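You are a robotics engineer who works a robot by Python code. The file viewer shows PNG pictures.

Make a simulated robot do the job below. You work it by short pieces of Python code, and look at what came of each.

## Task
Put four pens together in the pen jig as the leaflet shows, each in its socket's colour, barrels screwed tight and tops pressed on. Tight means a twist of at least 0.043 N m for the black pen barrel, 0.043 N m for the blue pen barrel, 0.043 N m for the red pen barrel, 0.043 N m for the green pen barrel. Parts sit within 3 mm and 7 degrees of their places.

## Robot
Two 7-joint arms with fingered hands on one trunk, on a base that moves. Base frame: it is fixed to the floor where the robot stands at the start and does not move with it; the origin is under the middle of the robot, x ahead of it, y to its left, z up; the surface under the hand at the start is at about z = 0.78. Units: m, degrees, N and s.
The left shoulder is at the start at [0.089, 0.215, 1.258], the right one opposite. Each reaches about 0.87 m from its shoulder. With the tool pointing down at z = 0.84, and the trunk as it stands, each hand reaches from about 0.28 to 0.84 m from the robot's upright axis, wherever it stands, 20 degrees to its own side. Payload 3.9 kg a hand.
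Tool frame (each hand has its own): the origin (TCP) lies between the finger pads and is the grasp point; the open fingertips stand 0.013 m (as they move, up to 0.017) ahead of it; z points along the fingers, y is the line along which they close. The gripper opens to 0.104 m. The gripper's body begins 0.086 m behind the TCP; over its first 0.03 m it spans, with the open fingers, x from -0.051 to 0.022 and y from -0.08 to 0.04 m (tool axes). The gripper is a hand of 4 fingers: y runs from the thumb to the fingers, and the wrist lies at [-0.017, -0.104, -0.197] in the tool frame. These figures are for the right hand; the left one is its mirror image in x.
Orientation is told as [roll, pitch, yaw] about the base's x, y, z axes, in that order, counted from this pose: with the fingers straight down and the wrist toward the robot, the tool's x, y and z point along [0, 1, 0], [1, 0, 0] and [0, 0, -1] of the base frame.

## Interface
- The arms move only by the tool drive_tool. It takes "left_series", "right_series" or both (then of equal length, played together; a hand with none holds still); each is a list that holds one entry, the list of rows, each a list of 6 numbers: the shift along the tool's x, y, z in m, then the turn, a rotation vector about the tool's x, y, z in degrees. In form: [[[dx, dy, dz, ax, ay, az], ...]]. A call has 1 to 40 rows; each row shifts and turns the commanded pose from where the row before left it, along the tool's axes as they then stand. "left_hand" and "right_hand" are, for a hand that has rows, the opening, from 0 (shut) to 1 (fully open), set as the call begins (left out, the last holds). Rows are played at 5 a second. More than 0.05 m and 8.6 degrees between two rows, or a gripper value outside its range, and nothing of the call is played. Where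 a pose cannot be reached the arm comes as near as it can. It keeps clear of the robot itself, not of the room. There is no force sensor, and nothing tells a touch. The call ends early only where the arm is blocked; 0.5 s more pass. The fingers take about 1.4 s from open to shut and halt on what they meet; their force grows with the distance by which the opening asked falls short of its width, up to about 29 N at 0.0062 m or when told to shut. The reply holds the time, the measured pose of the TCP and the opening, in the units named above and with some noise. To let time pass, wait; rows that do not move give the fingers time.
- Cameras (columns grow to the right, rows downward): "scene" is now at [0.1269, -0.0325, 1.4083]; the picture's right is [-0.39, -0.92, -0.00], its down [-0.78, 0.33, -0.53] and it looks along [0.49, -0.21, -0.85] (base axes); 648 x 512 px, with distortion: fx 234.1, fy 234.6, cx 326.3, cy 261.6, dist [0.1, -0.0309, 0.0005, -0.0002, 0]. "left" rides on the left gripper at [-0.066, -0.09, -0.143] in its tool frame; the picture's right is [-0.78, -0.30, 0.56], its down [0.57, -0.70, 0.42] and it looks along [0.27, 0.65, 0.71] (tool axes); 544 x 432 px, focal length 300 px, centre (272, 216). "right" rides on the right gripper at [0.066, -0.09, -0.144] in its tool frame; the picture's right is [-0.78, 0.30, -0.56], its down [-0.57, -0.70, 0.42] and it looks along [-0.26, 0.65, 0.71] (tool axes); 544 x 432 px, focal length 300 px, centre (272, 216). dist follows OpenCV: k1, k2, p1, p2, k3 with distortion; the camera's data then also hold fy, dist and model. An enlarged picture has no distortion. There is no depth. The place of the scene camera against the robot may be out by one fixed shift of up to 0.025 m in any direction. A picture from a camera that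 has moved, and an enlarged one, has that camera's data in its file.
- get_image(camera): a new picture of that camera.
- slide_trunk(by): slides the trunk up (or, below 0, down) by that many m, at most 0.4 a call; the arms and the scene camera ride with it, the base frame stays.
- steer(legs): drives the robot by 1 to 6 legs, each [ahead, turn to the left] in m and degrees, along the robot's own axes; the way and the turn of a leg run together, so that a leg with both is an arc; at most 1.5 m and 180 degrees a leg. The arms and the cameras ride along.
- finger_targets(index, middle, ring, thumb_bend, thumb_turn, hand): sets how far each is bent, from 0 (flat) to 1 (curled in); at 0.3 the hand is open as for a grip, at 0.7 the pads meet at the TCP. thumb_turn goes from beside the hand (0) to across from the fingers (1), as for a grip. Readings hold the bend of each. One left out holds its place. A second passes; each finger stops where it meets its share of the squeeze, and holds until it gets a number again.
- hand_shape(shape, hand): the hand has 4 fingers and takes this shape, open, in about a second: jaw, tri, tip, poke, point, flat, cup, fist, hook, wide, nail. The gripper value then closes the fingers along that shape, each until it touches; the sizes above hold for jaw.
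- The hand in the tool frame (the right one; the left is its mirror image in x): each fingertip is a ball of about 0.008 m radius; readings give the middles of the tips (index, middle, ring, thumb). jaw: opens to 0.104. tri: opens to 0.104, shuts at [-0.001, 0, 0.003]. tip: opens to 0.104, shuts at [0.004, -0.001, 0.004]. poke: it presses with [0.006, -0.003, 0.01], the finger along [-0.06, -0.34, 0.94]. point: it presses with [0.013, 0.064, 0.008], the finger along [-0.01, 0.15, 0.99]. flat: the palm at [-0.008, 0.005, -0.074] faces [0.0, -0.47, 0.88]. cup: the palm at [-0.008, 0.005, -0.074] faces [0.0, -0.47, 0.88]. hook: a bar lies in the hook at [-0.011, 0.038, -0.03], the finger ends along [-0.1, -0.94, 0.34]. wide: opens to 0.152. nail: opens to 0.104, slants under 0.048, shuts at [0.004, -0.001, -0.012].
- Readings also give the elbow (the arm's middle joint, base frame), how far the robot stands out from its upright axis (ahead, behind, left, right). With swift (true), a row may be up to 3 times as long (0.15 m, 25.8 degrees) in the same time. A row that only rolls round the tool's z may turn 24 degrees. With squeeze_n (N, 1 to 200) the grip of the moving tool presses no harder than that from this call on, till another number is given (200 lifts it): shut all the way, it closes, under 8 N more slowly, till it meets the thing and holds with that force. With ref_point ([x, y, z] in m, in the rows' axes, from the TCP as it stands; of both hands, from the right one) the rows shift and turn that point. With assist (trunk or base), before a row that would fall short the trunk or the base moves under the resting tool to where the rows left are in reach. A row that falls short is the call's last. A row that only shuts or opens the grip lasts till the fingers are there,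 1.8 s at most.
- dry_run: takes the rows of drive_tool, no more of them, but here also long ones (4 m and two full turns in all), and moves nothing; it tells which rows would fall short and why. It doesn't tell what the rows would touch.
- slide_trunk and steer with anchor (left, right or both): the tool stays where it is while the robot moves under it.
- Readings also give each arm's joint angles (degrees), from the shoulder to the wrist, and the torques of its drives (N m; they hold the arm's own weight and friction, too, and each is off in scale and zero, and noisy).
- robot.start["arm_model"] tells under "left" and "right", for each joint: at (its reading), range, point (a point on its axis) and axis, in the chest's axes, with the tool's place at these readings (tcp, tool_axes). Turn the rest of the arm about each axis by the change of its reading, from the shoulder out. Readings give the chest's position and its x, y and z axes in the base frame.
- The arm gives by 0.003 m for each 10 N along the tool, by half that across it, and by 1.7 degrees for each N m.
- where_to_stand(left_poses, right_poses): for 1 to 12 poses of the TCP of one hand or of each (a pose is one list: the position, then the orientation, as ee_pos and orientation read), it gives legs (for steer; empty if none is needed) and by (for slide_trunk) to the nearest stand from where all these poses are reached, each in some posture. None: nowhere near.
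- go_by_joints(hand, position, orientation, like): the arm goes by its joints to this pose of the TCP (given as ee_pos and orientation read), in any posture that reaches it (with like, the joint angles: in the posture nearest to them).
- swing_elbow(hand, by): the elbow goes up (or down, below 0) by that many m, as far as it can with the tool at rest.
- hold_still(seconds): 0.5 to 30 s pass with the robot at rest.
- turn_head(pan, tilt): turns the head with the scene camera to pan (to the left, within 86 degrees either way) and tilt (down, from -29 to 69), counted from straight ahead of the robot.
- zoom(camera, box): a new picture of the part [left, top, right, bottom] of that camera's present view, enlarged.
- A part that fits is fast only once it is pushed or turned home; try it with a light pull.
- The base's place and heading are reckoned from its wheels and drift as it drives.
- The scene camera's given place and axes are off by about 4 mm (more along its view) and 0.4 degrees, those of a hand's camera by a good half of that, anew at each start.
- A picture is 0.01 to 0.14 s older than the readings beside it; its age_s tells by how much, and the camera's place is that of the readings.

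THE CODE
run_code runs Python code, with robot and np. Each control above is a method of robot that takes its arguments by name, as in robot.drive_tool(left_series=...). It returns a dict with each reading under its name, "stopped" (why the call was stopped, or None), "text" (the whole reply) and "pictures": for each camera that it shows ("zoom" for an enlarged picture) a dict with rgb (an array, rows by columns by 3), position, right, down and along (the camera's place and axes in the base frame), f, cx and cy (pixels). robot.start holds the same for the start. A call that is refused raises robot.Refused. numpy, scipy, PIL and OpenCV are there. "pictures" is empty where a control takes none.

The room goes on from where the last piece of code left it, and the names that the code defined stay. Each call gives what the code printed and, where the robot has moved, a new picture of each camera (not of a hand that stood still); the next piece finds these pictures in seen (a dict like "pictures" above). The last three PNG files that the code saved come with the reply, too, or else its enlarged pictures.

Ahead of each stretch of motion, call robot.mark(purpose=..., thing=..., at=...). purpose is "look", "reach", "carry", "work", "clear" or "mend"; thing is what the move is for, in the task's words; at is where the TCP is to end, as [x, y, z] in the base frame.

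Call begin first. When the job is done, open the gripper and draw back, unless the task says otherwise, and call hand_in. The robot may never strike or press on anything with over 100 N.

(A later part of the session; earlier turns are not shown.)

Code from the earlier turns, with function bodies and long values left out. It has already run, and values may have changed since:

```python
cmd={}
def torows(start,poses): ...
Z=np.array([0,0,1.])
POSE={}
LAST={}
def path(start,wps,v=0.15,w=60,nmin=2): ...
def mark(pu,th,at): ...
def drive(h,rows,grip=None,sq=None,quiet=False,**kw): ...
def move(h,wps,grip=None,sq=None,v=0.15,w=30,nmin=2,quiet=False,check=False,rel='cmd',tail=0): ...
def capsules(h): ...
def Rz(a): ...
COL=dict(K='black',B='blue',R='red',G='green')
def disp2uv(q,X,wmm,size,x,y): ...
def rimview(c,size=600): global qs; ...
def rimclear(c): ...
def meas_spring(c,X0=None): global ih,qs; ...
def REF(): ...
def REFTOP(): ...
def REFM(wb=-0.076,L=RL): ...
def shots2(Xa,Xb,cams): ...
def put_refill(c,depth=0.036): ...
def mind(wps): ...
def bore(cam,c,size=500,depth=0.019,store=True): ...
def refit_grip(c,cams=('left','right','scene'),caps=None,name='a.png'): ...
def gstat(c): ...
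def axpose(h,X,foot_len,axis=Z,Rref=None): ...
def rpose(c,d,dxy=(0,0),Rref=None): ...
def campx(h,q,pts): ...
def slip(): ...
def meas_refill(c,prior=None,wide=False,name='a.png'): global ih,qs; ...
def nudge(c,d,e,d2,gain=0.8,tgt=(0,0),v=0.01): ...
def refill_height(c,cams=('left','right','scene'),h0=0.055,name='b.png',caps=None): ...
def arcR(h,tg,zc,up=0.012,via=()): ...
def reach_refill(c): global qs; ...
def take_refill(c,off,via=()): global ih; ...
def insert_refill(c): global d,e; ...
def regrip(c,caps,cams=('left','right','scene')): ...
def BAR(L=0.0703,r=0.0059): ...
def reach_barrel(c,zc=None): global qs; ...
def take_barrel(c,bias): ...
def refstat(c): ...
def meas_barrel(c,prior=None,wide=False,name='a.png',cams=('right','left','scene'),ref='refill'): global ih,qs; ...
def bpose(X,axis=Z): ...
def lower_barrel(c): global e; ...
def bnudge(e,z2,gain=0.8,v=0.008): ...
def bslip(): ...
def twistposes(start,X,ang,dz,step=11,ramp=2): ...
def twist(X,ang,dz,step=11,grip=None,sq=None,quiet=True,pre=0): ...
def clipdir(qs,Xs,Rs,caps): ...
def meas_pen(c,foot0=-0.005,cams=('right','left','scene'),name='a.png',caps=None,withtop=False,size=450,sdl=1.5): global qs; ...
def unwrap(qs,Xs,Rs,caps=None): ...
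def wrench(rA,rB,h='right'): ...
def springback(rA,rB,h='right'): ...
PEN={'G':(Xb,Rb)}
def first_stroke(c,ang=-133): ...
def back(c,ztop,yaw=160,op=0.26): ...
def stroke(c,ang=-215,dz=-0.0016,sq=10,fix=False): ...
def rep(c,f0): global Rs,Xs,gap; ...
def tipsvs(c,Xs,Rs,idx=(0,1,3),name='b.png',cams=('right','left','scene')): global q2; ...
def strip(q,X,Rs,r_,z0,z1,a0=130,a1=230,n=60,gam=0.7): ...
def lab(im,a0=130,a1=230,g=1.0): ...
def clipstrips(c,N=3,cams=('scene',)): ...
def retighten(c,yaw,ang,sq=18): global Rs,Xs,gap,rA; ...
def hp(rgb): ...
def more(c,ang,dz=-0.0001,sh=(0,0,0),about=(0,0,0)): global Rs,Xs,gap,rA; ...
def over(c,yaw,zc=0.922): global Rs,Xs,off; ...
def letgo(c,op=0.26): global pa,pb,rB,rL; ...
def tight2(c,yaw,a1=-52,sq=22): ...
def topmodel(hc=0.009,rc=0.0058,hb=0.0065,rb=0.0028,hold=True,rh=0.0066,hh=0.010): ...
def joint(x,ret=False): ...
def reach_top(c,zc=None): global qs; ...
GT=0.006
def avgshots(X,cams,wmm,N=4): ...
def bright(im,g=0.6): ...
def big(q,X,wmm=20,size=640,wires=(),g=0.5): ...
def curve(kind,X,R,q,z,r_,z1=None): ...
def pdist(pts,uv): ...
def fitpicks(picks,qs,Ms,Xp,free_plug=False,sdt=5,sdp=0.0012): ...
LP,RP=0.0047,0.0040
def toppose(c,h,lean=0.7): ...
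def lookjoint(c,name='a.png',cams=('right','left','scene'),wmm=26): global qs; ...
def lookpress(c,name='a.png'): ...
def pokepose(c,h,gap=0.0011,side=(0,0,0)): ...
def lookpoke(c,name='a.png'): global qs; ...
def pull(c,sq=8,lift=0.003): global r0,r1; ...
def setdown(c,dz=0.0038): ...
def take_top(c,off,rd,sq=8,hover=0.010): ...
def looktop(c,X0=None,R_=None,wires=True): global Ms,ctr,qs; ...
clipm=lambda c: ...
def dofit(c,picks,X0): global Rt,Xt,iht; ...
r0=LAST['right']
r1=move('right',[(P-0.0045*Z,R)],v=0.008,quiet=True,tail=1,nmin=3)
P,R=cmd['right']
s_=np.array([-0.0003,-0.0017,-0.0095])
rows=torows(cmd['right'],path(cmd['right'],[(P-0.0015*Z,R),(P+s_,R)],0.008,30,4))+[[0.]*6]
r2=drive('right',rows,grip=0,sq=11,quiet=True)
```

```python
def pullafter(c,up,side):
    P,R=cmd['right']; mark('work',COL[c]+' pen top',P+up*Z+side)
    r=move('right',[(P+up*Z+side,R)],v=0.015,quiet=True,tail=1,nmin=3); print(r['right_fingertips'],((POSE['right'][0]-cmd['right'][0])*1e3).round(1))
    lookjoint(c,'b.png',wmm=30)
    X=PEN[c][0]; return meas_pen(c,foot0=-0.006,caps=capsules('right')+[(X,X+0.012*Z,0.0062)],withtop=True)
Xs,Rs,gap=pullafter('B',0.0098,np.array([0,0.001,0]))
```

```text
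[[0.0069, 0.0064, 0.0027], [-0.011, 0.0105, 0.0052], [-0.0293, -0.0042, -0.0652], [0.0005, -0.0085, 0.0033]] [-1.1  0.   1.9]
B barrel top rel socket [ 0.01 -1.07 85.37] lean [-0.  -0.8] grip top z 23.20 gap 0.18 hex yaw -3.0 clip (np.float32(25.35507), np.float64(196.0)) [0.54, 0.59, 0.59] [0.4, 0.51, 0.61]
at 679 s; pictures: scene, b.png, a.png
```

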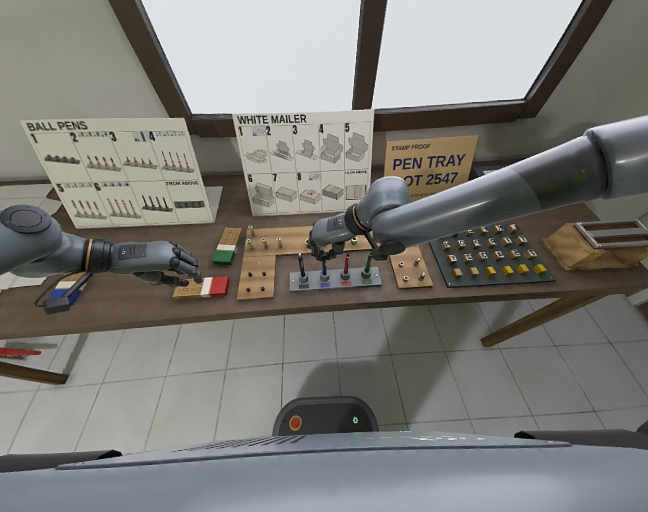

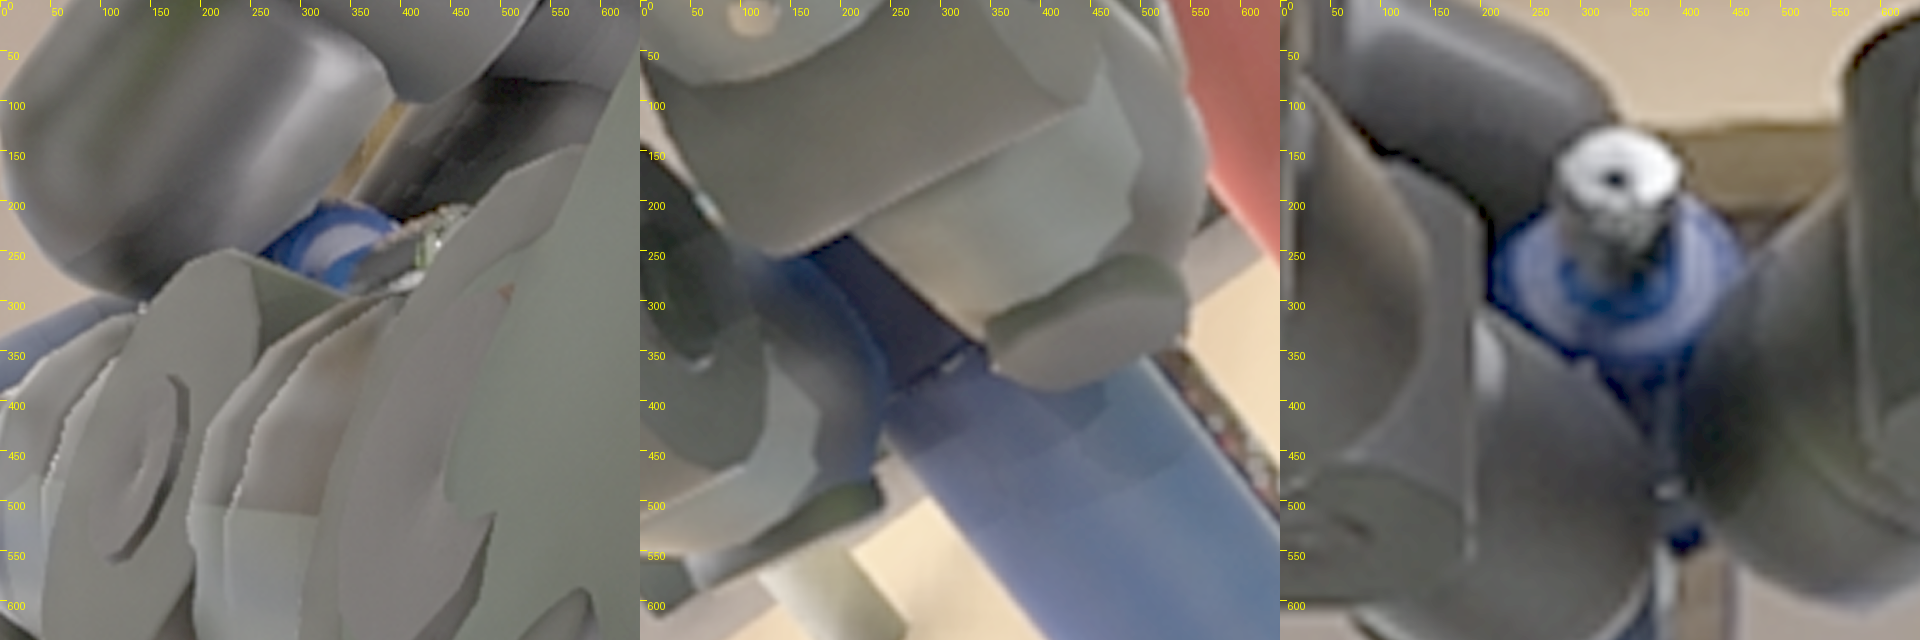

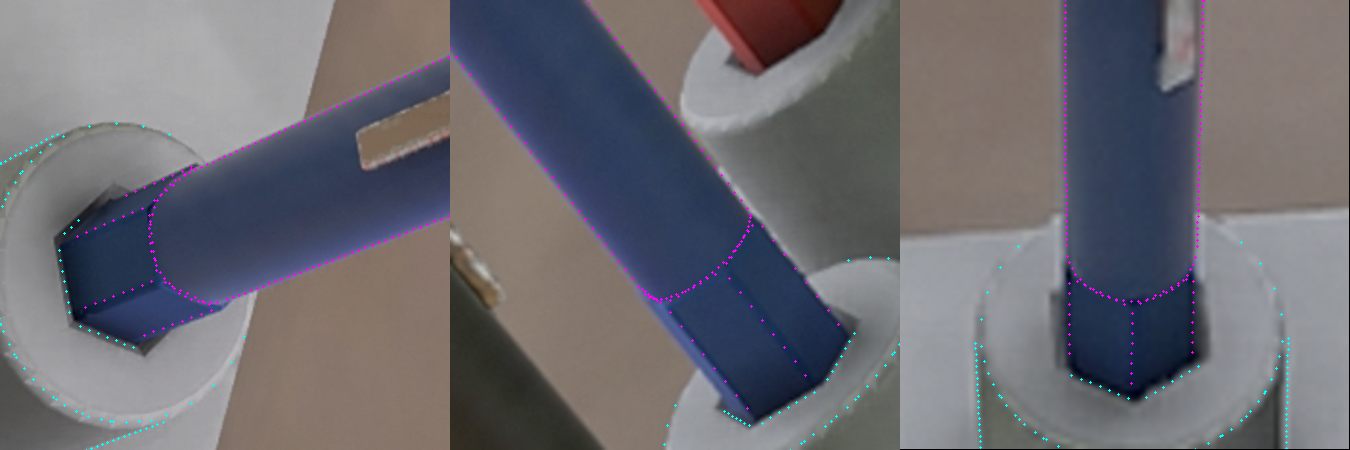

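```python
import inspect
setdown('B',dz=0.003)
print(meas_pen('B',foot0=-0.008,withtop=True,name=None))
lookjoint('B','b.png',wmm=30)
lookpress('B','c.png')
```

```text
B barrel top rel socket [-0.14 -0.02 84.2 ] lean [-0.1 -0.1] grip top z 22.32 gap -0.12 hex yaw -2.2 clip (np.float32(29.306173), np.float64(172.0)) [0.54, 0.58, 0.62] [0.4, 0.52, 0.6]
(array([ 0.393 , -0.1243,  0.8952]), array([[ 1.    , -0.    , -0.0011],
       [ 0.    ,  1.    , -0.0011],
       [ 0.0011,  0.0011,  1.    ]]), np.float64(-0.00011629402640600528))
at 681 s; pictures: scene, right, b.png, c.png
```

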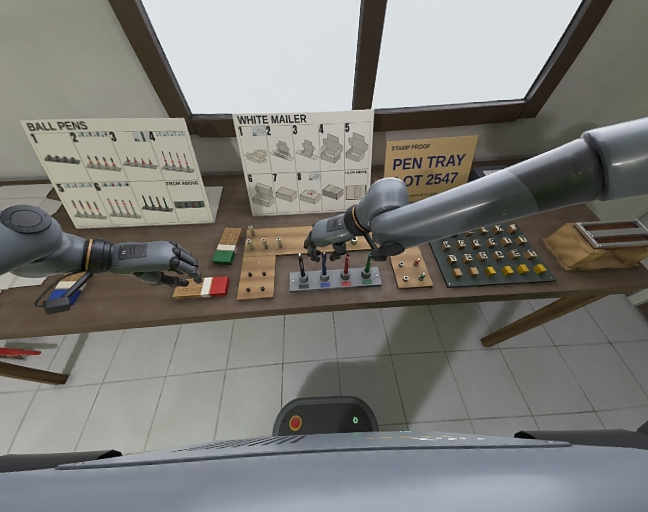

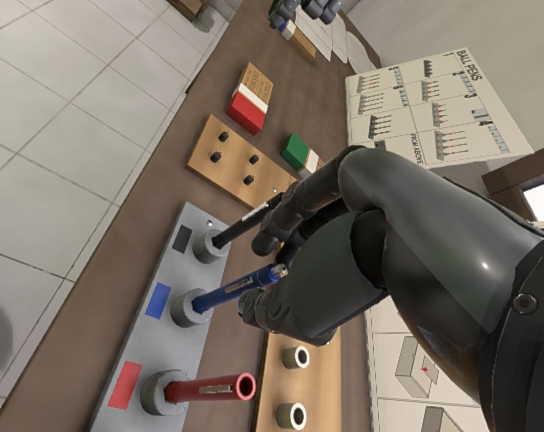

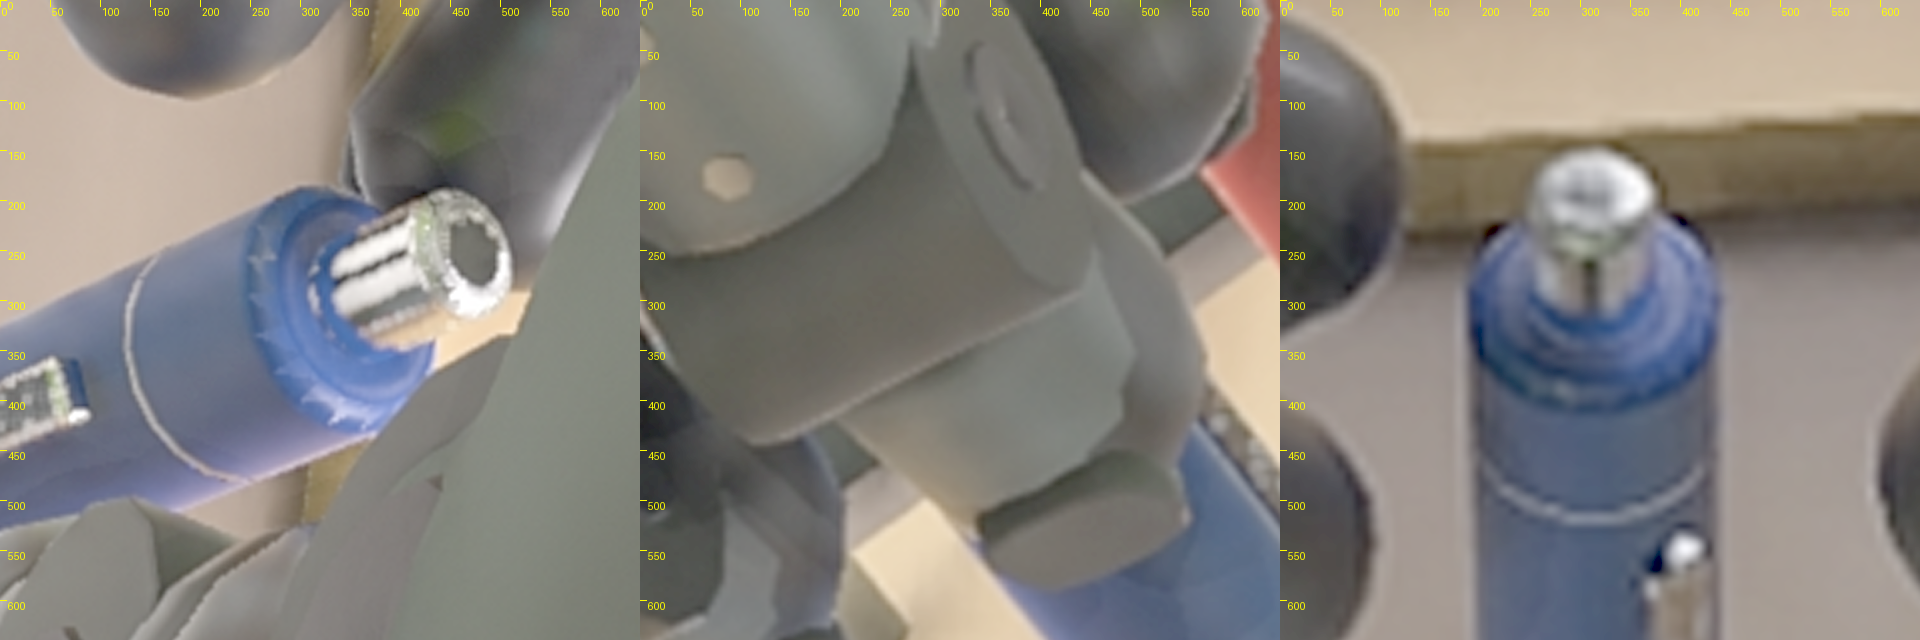

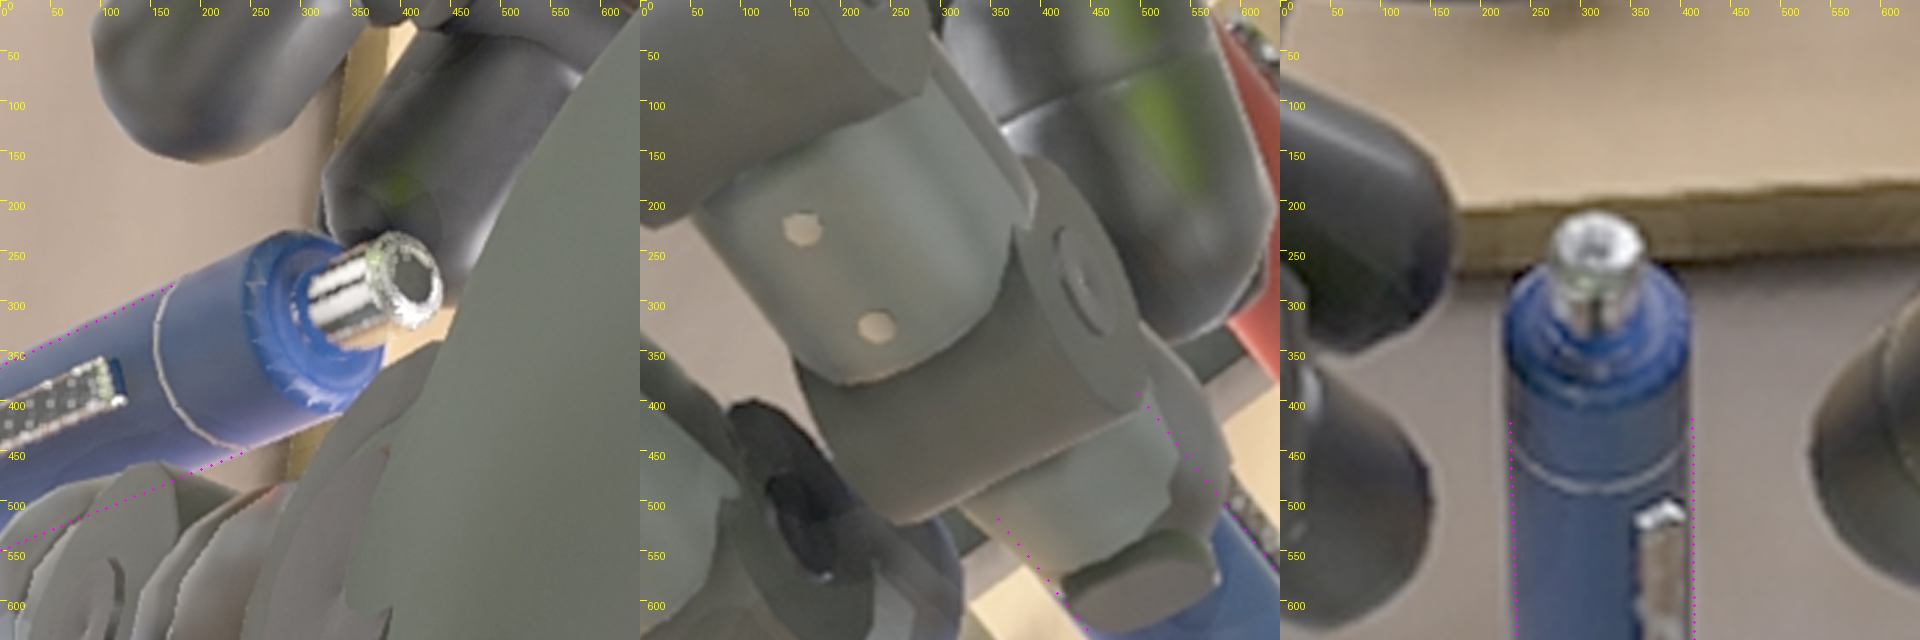

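```python
PEN['B']=(np.array([0.393,-0.1243,0.8952]),np.eye(3))
off,rd=reach_top('R',zc=0.940)
```

```text
[78.3, 81.3, -113.1, 107.9, 117.0, -12.9, -36.4] [0.0326, -0.5041, 1.282]
[(array([ 0. , -0.8]), np.float64(0.5)), (array([-0.8,  0.6]), np.float64(0.52)), (array([0.2, 0.2]), np.float64(0.56))]
 tip 0 seen in tool [ 9.7 18.8  3.1] read [ 8.4 19.3  3.6] 49.9
 tip 1 seen in tool [-10.6  18.7   3.5] read [-11.1  19.    3.9] 27.6
 tip 3 seen in tool [  1.9 -21.2   1.5] read [  0.4 -20.    2.6] 38.0
hand offset seen (base mm) [-1.2  0.5  0.7] read [-0.8  1.5  1.5]
at 686 s; pictures: scene, right, b.png
```

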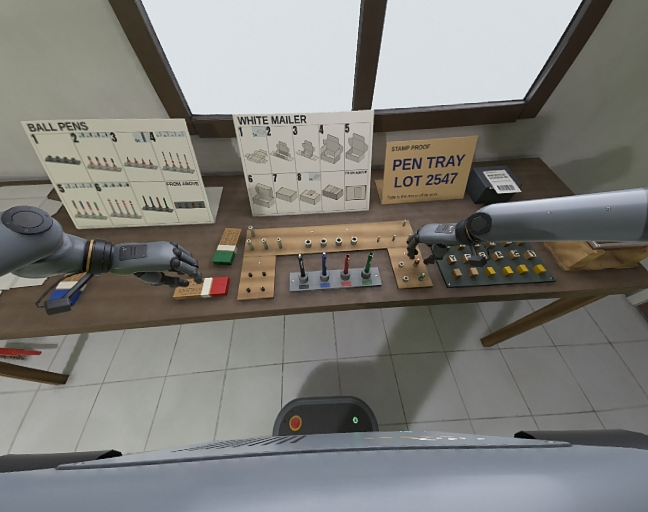

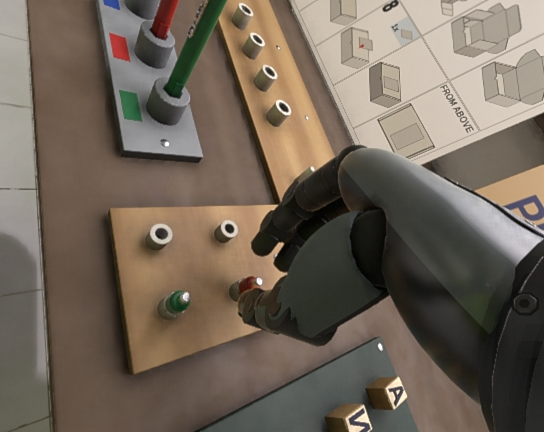

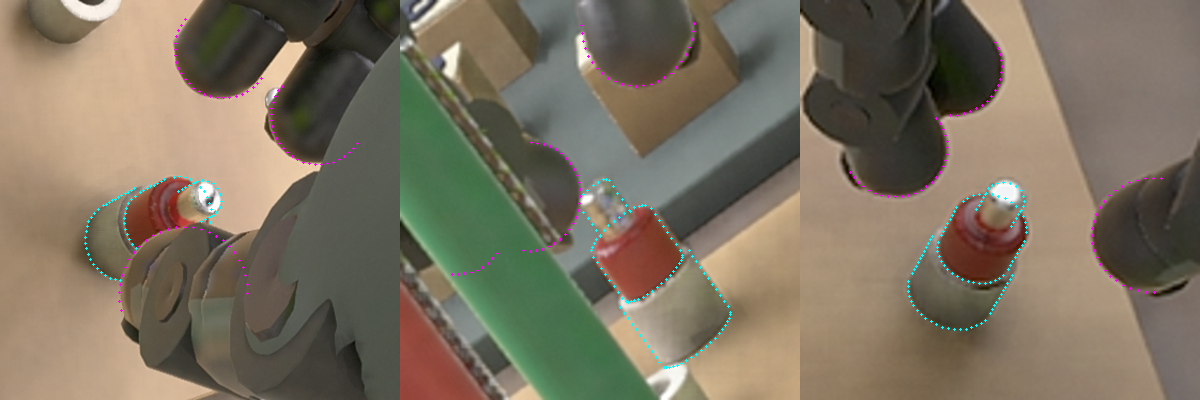

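```python
c='R'
PEN[c]=meas_pen(c,foot0=-0.008,cams=('left','scene'),name=None)[:2]
take_top(c,off,rd)
P,R=cmd['right']; Pm=P+0.8*(POSE['right'][0]-P); X0=Pm+R@np.array([-0.0025,0.0003,0.0035])-GT*Z; X0,R_=looktop(c,X0,np.eye(3))
```

```text
R barrel top rel socket [-0.16  0.06 84.11] lean [-0.   0.2] grip top z 22.75 gap -0.64 hex yaw -3.7 clip (np.float32(13.645261), np.float64(192.0)) [0.56, 0.68] [0.61, 0.64]
[[0.0079, 0.0075, 0.004], [-0.0112, 0.0082, 0.0039], [-0.03, -0.0077, -0.0561], [0.0006, -0.0101, 0.0016]]
 [[0.0079, 0.0075, 0.004], [-0.011, 0.0094, 0.0027], [-0.0296, -0.0053, -0.0638], [0.0006, -0.0101, 0.0016]] [92.8, 64.8, -109.1, 117.8, 112.3, -23.4, -32.1] [2.9 0.3 0.9]
[(array([ 1.4, -1.2]), np.float64(0.67)), (array([-0.3,  0.2]), np.float64(0.62)), (array([-0. ,  0.4]), np.float64(0.66))]
predicted collar underside rel rim [ 1.75 -0.32 10.68]
at 693 s; pictures: scene, right, a.png
```

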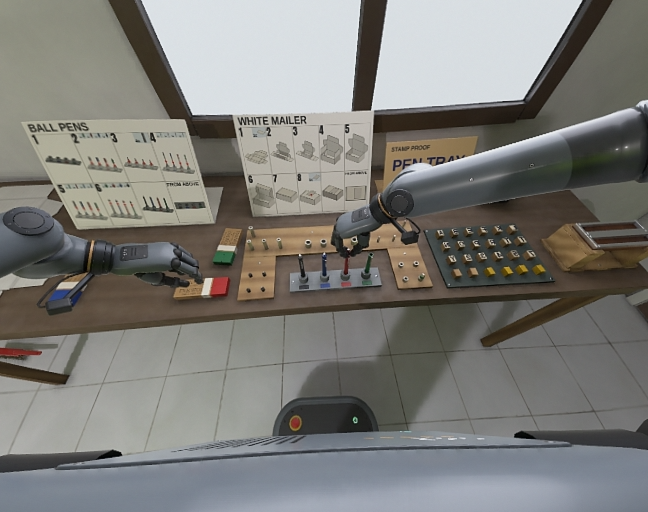

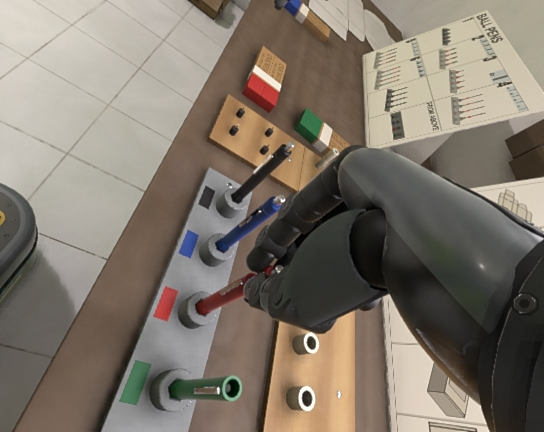

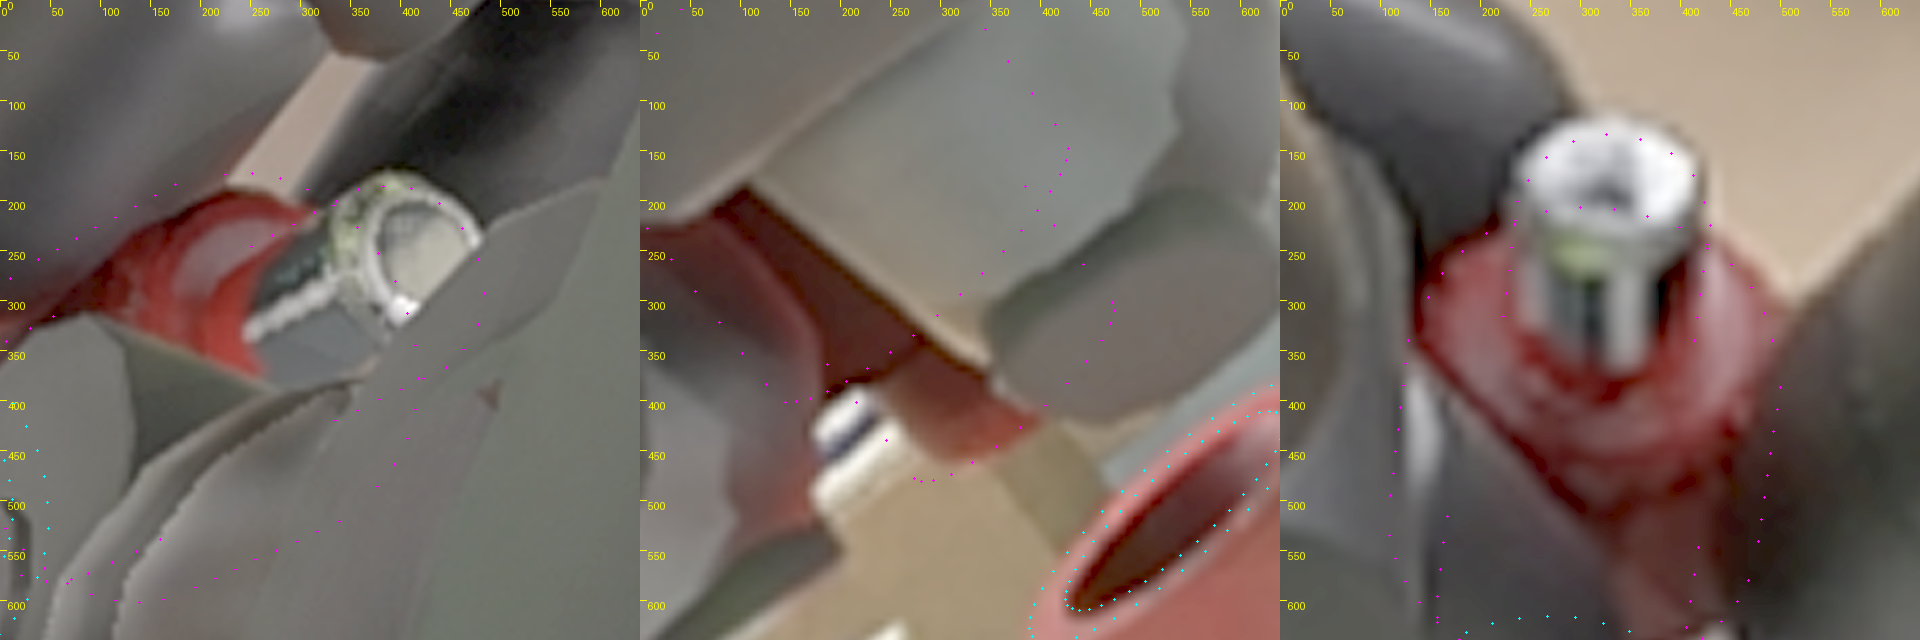

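```python
picks=[(1,'cb',[(192,396),(220,383),(245,370),(280,344)],0.12),
(1,'ps',[(247,387),(270,418),(290,445)],0.12),
(1,'pb',[(315,463),(350,457),(380,440),(397,421)],0.12),
(0,'cf',[(235,189),(270,193),(305,207)],0.5),
(0,'bf',[(350,183),(385,171),(425,179),(460,205),(478,235)],0.5),
(2,'bf',[(238,160),(275,127),(330,115),(385,132),(418,170)],0.15),
(2,'cf',[(150,275),(185,240),(213,220),(440,232),(478,265)],0.2)]
dofit(c,picks,X0)
```

```text
fit [ 0.03 -0.36 -0.14 -1.68  5.82] sd [0.08 0.17 0.06 1.13 0.53] plug sd [0.09 0.35] cost 12.4
plug end rel barrel top [ 0.69 -0.99  5.9 ] lean [5.8 1.7] in hand [-4.2  0.6  8.9]
at 693 s; pictures: a.png
```

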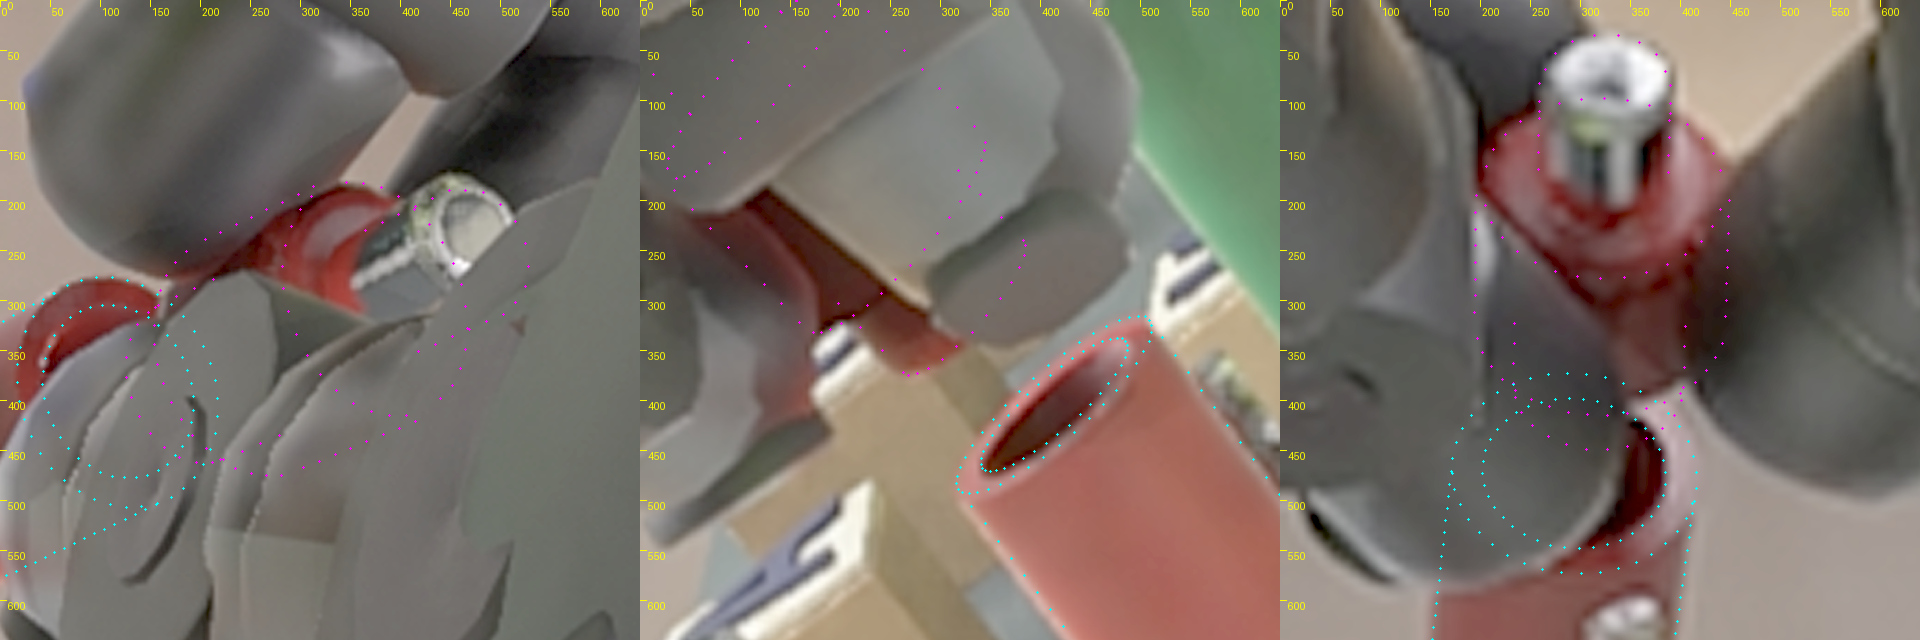

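```python
T=toppose(c,LP+0.0017,0.8); mark('carry','red pen top',T[0])
r=move('right',[toppose(c,0.0095,0.6),T],v=0.02,w=10,quiet=True,tail=1,check=True)
print(((POSE['right'][0]-cmd['right'][0])*1e3).round(1), r['right_fingertips'])
X0,R_=looktop(c)
```

```text
[ 0.8 -0.7  1. ] [[0.0079, 0.0075, 0.004], [-0.011, 0.0094, 0.0027], [-0.0296, -0.0053, -0.0638], [0.0, -0.011, 0.0014]]
[(array([ 1.2, -0.5]), np.float64(0.65)), (array([-0.1,  0.3]), np.float64(0.61)), (array([0. , 0.3]), np.float64(0.68))]
predicted collar underside rel rim [0.09 0.05 6.4 ]
at 694 s; pictures: scene, right, a.png
```

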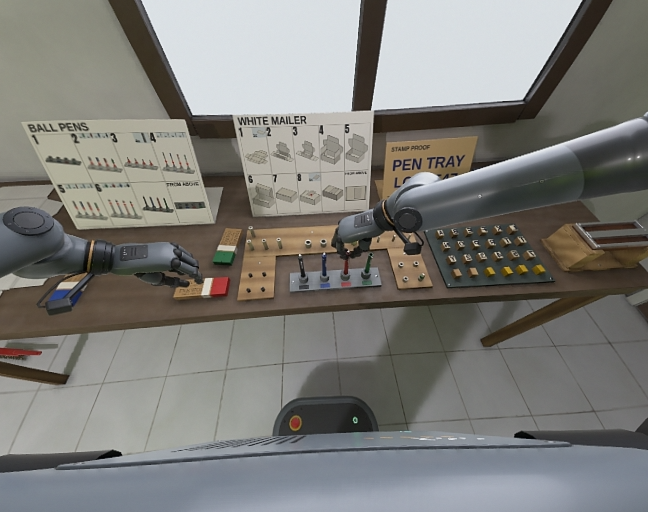

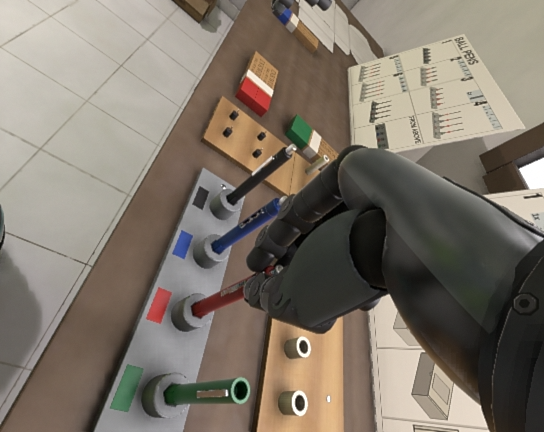

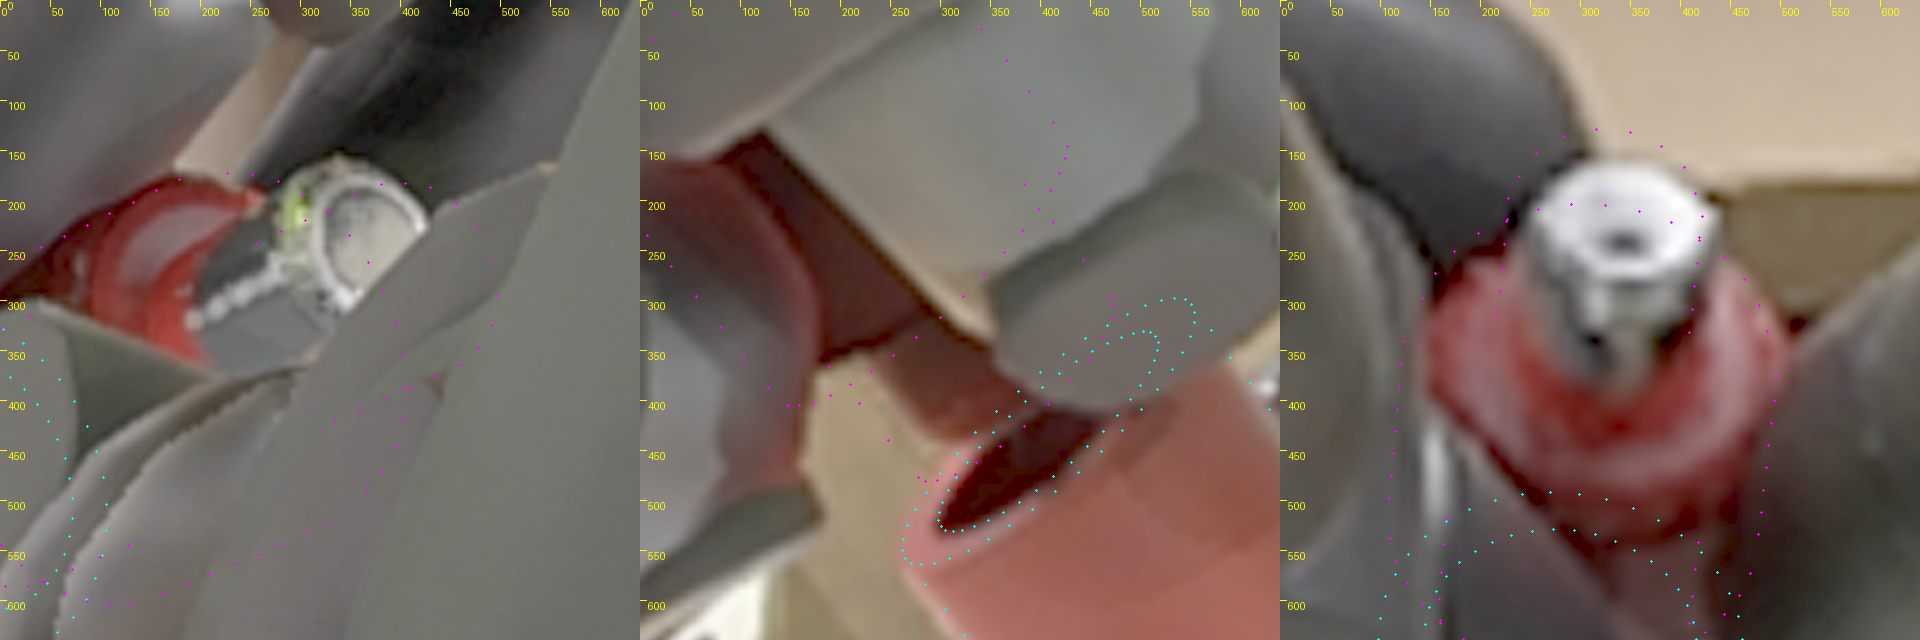

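```python
picks=[(1,'cb',[(182,362),(215,353),(245,338),(280,318)],0.12),
(1,'ps',[(237,360),(260,395),(286,427)],0.12),
(1,'pb',[(307,441),(332,440)],0.15),
(0,'cf',[(140,187),(175,176),(215,180),(255,195)],0.5),
(0,'bf',[(292,178),(335,157),(375,165),(410,195),(428,225)],0.5),
(2,'bf',[(250,200),(285,170),(340,160),(395,175),(432,205)],0.15),
(2,'cf',[(160,290),(195,262),(228,248),(445,262),(480,290)],0.2)]
dofit(c,picks,X0)
```

```text
fit [-1.15 -0.06  0.45 -1.79  0.13] sd [0.07 0.17 0.07 1.12 0.48] plug sd [0.09 0.35] cost 8.0
plug end rel barrel top [-1.08 -0.35  2.15] lean [0.1 1.8] in hand [-3.3  0.   8.4]
at 694 s; pictures: a.png
```

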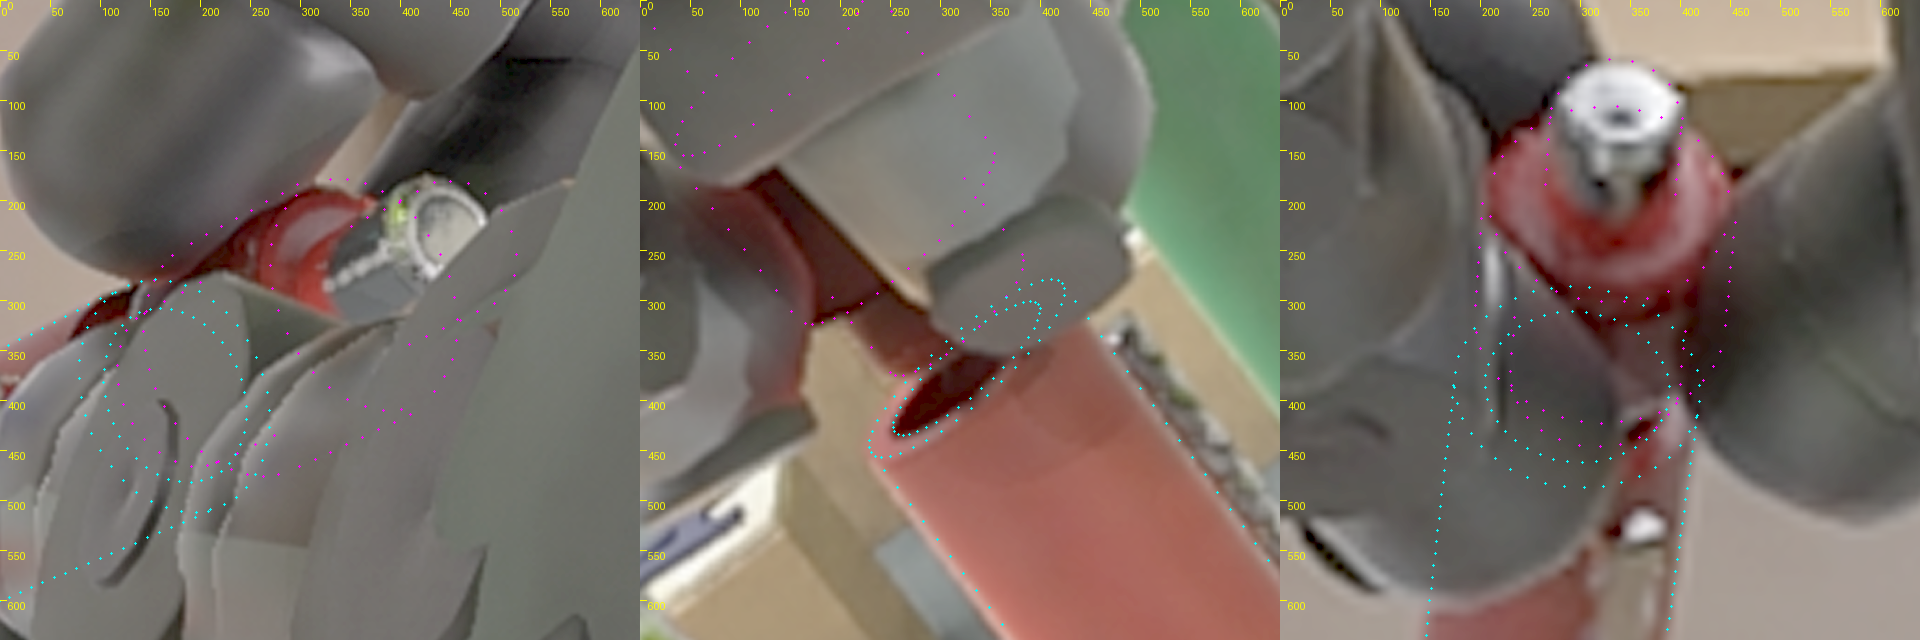

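```python
P,R=cmd['right']; T=P+np.array([0.0010,0.0004,-0.0011]); mark('carry','red pen top',T)
r=move('right',[(T,R)],v=0.008,w=10,quiet=True,tail=1,nmin=2)
print(((POSE['right'][0]-cmd['right'][0])*1e3).round(1), r['right_fingertips'])
X0,R_=looktop(c)
```

```text
[ 0.1 -0.1  1.1] [[0.0079, 0.0075, 0.004], [-0.011, 0.0094, 0.0027], [-0.0296, -0.0053, -0.0638], [0.0, -0.011, 0.0014]]
[(array([ 0.1, -0.7]), np.float64(0.65)), (array([-0. ,  0.5]), np.float64(0.6)), (array([0. , 0.3]), np.float64(0.7))]
predicted collar underside rel rim [-0.07  0.2   5.75]
at 695 s; pictures: scene, a.png
```

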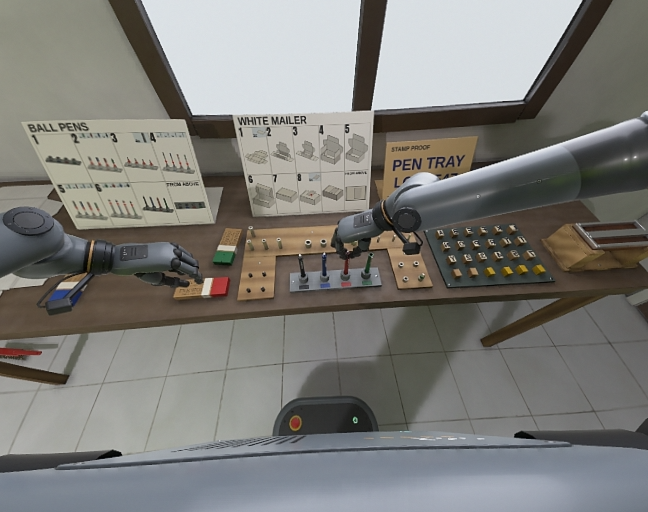

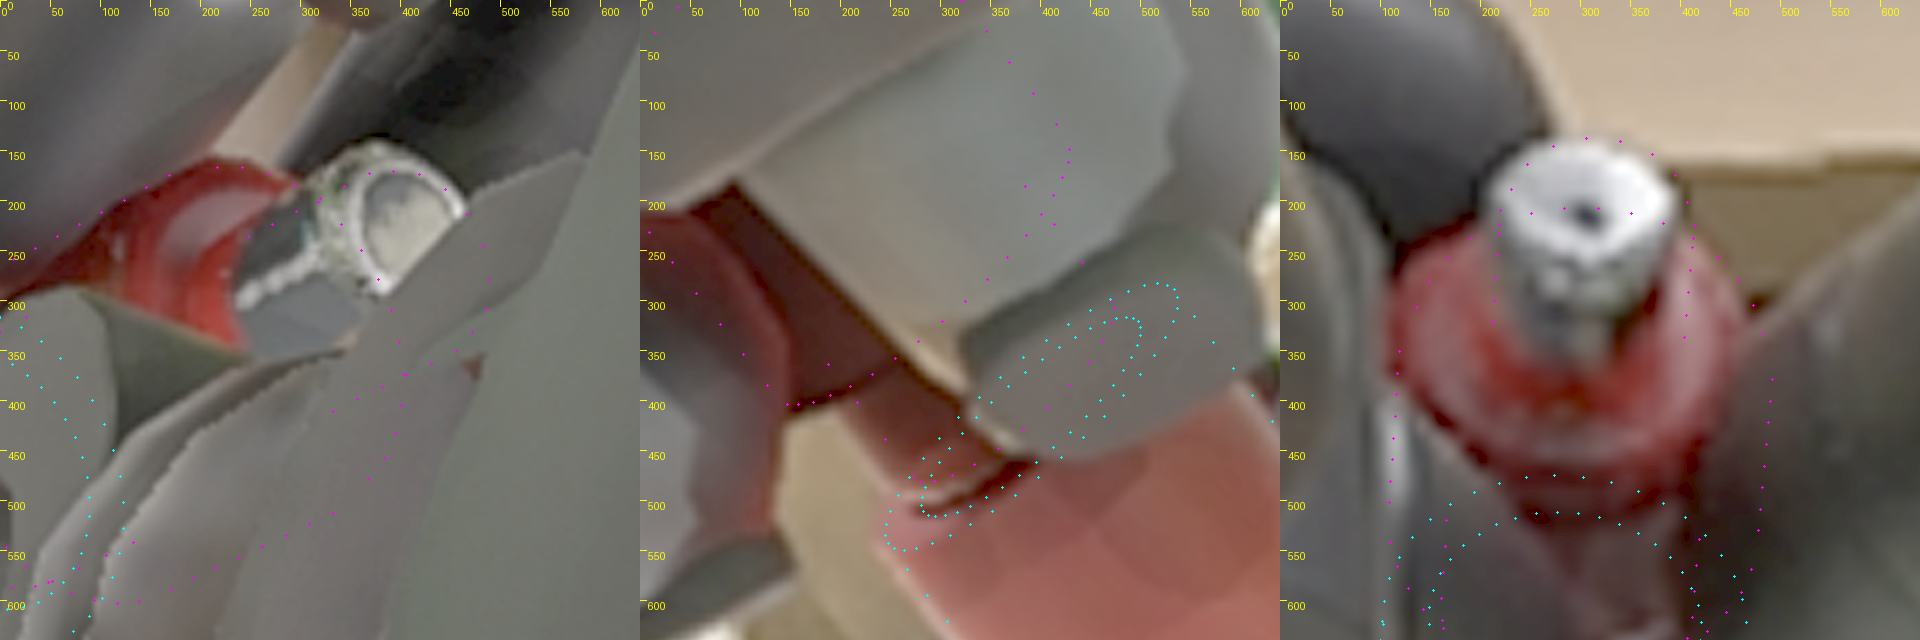

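```python
P,R=cmd['right']; T=P+np.array([-0.0003,-0.0003,-0.0038]); mark('work','red pen top',T)
r1=move('right',[(P+np.array([-0.0003,-0.0003,-0.0008]),R),(T,R)],v=0.008,w=10,quiet=True,tail=1,nmin=3)
print(((POSE['right'][0]-cmd['right'][0])*1e3).round(1), r1['right_fingertips'])
lookjoint(c,wmm=30)
```

```text
[-0.   0.  -0.2] [[0.0079, 0.0075, 0.004], [-0.011, 0.0094, 0.0027], [-0.0296, -0.0053, -0.0638], [0.0, -0.011, 0.0014]]
at 696 s; pictures: scene, right, a.png
```

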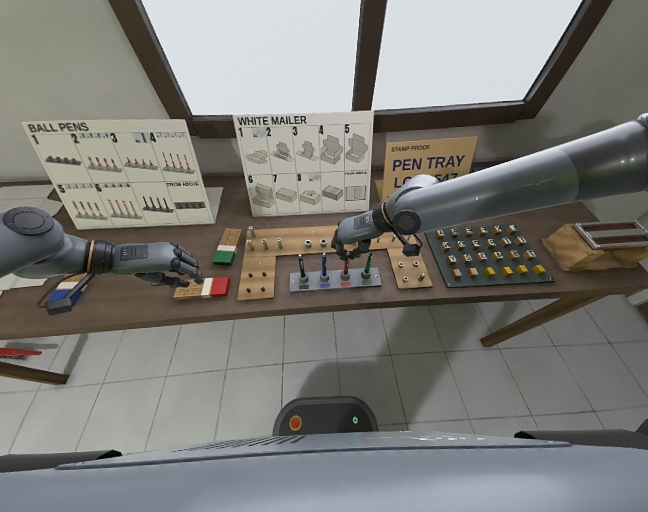

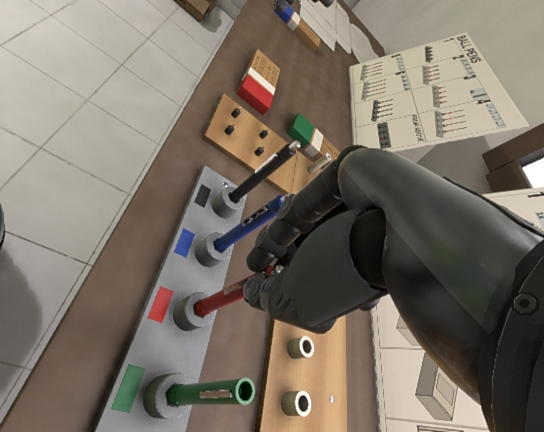

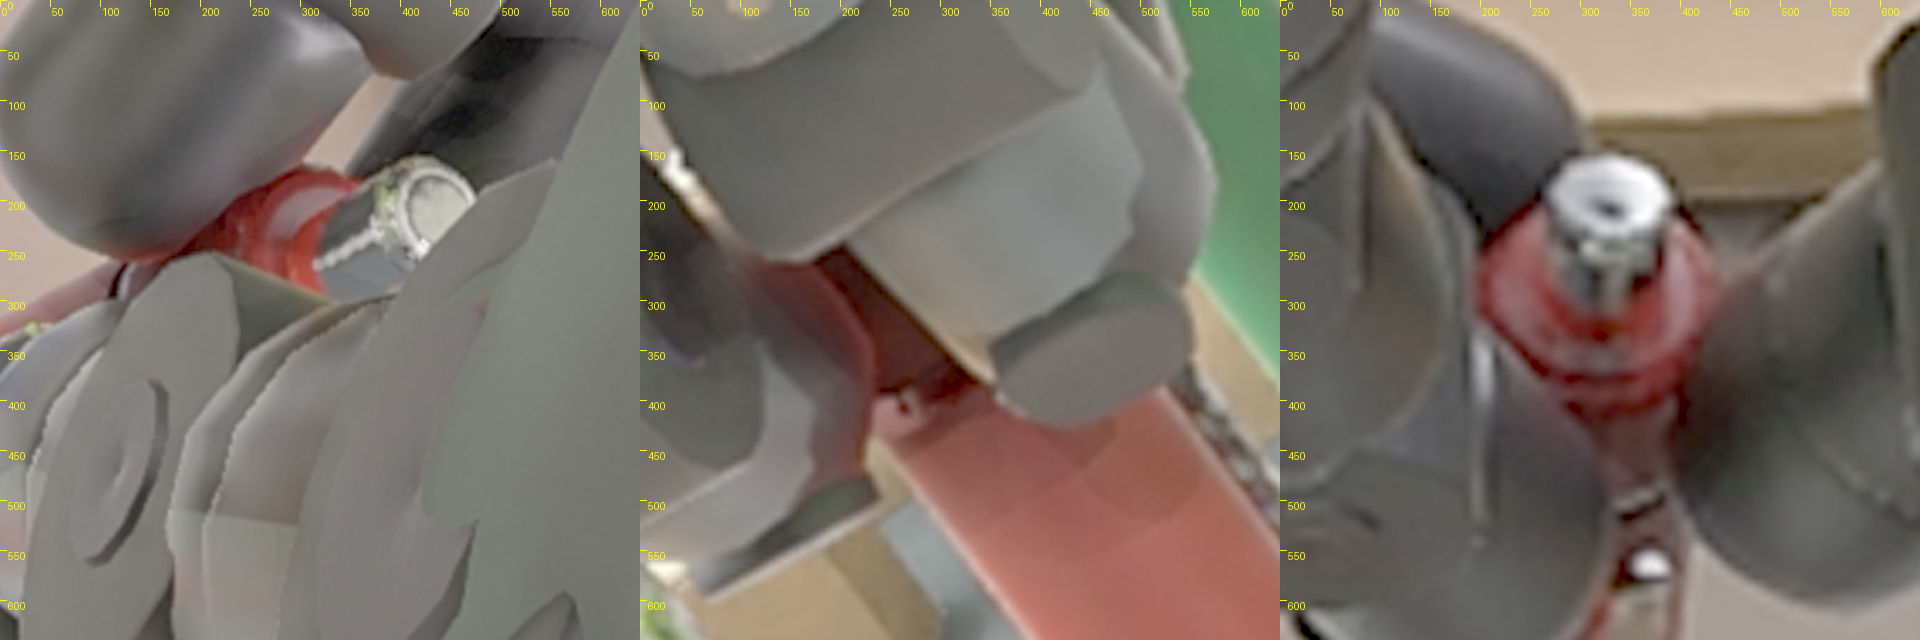

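```python
P,R=cmd['right']; T=P+np.array([-0.0003,-0.0017,-0.0090]); mark('work','red pen top',T)
r2=move('right',[(P-0.001*Z,R),(T,R)],v=0.012,w=10,grip=0,sq=11,quiet=True,tail=1,nmin=3)
print(((POSE['right'][0]-cmd['right'][0])*1e3).round(1), r2['right_fingertips']); print(wrench(r2,r1))
lookjoint(c,wmm=30)
```

```text
[0.9 1.8 6.4] [[0.0071, 0.0061, 0.0038], [-0.011, 0.0094, 0.0027], [-0.0296, -0.0053, -0.0638], [-0.0007, -0.0099, 0.0033]]
dtorque [-4.38 -1.03 -3.85 -0.05  0.29 -1.25 -0.09] F [-0.2 -0.8 -9.9] M [0.008 0.125 0.084] sd Mz 0.098
[-0.0135 -0.8583 -9.884  -0.0242  0.1231  0.0838]
at 698 s; pictures: scene, right, a.png
```

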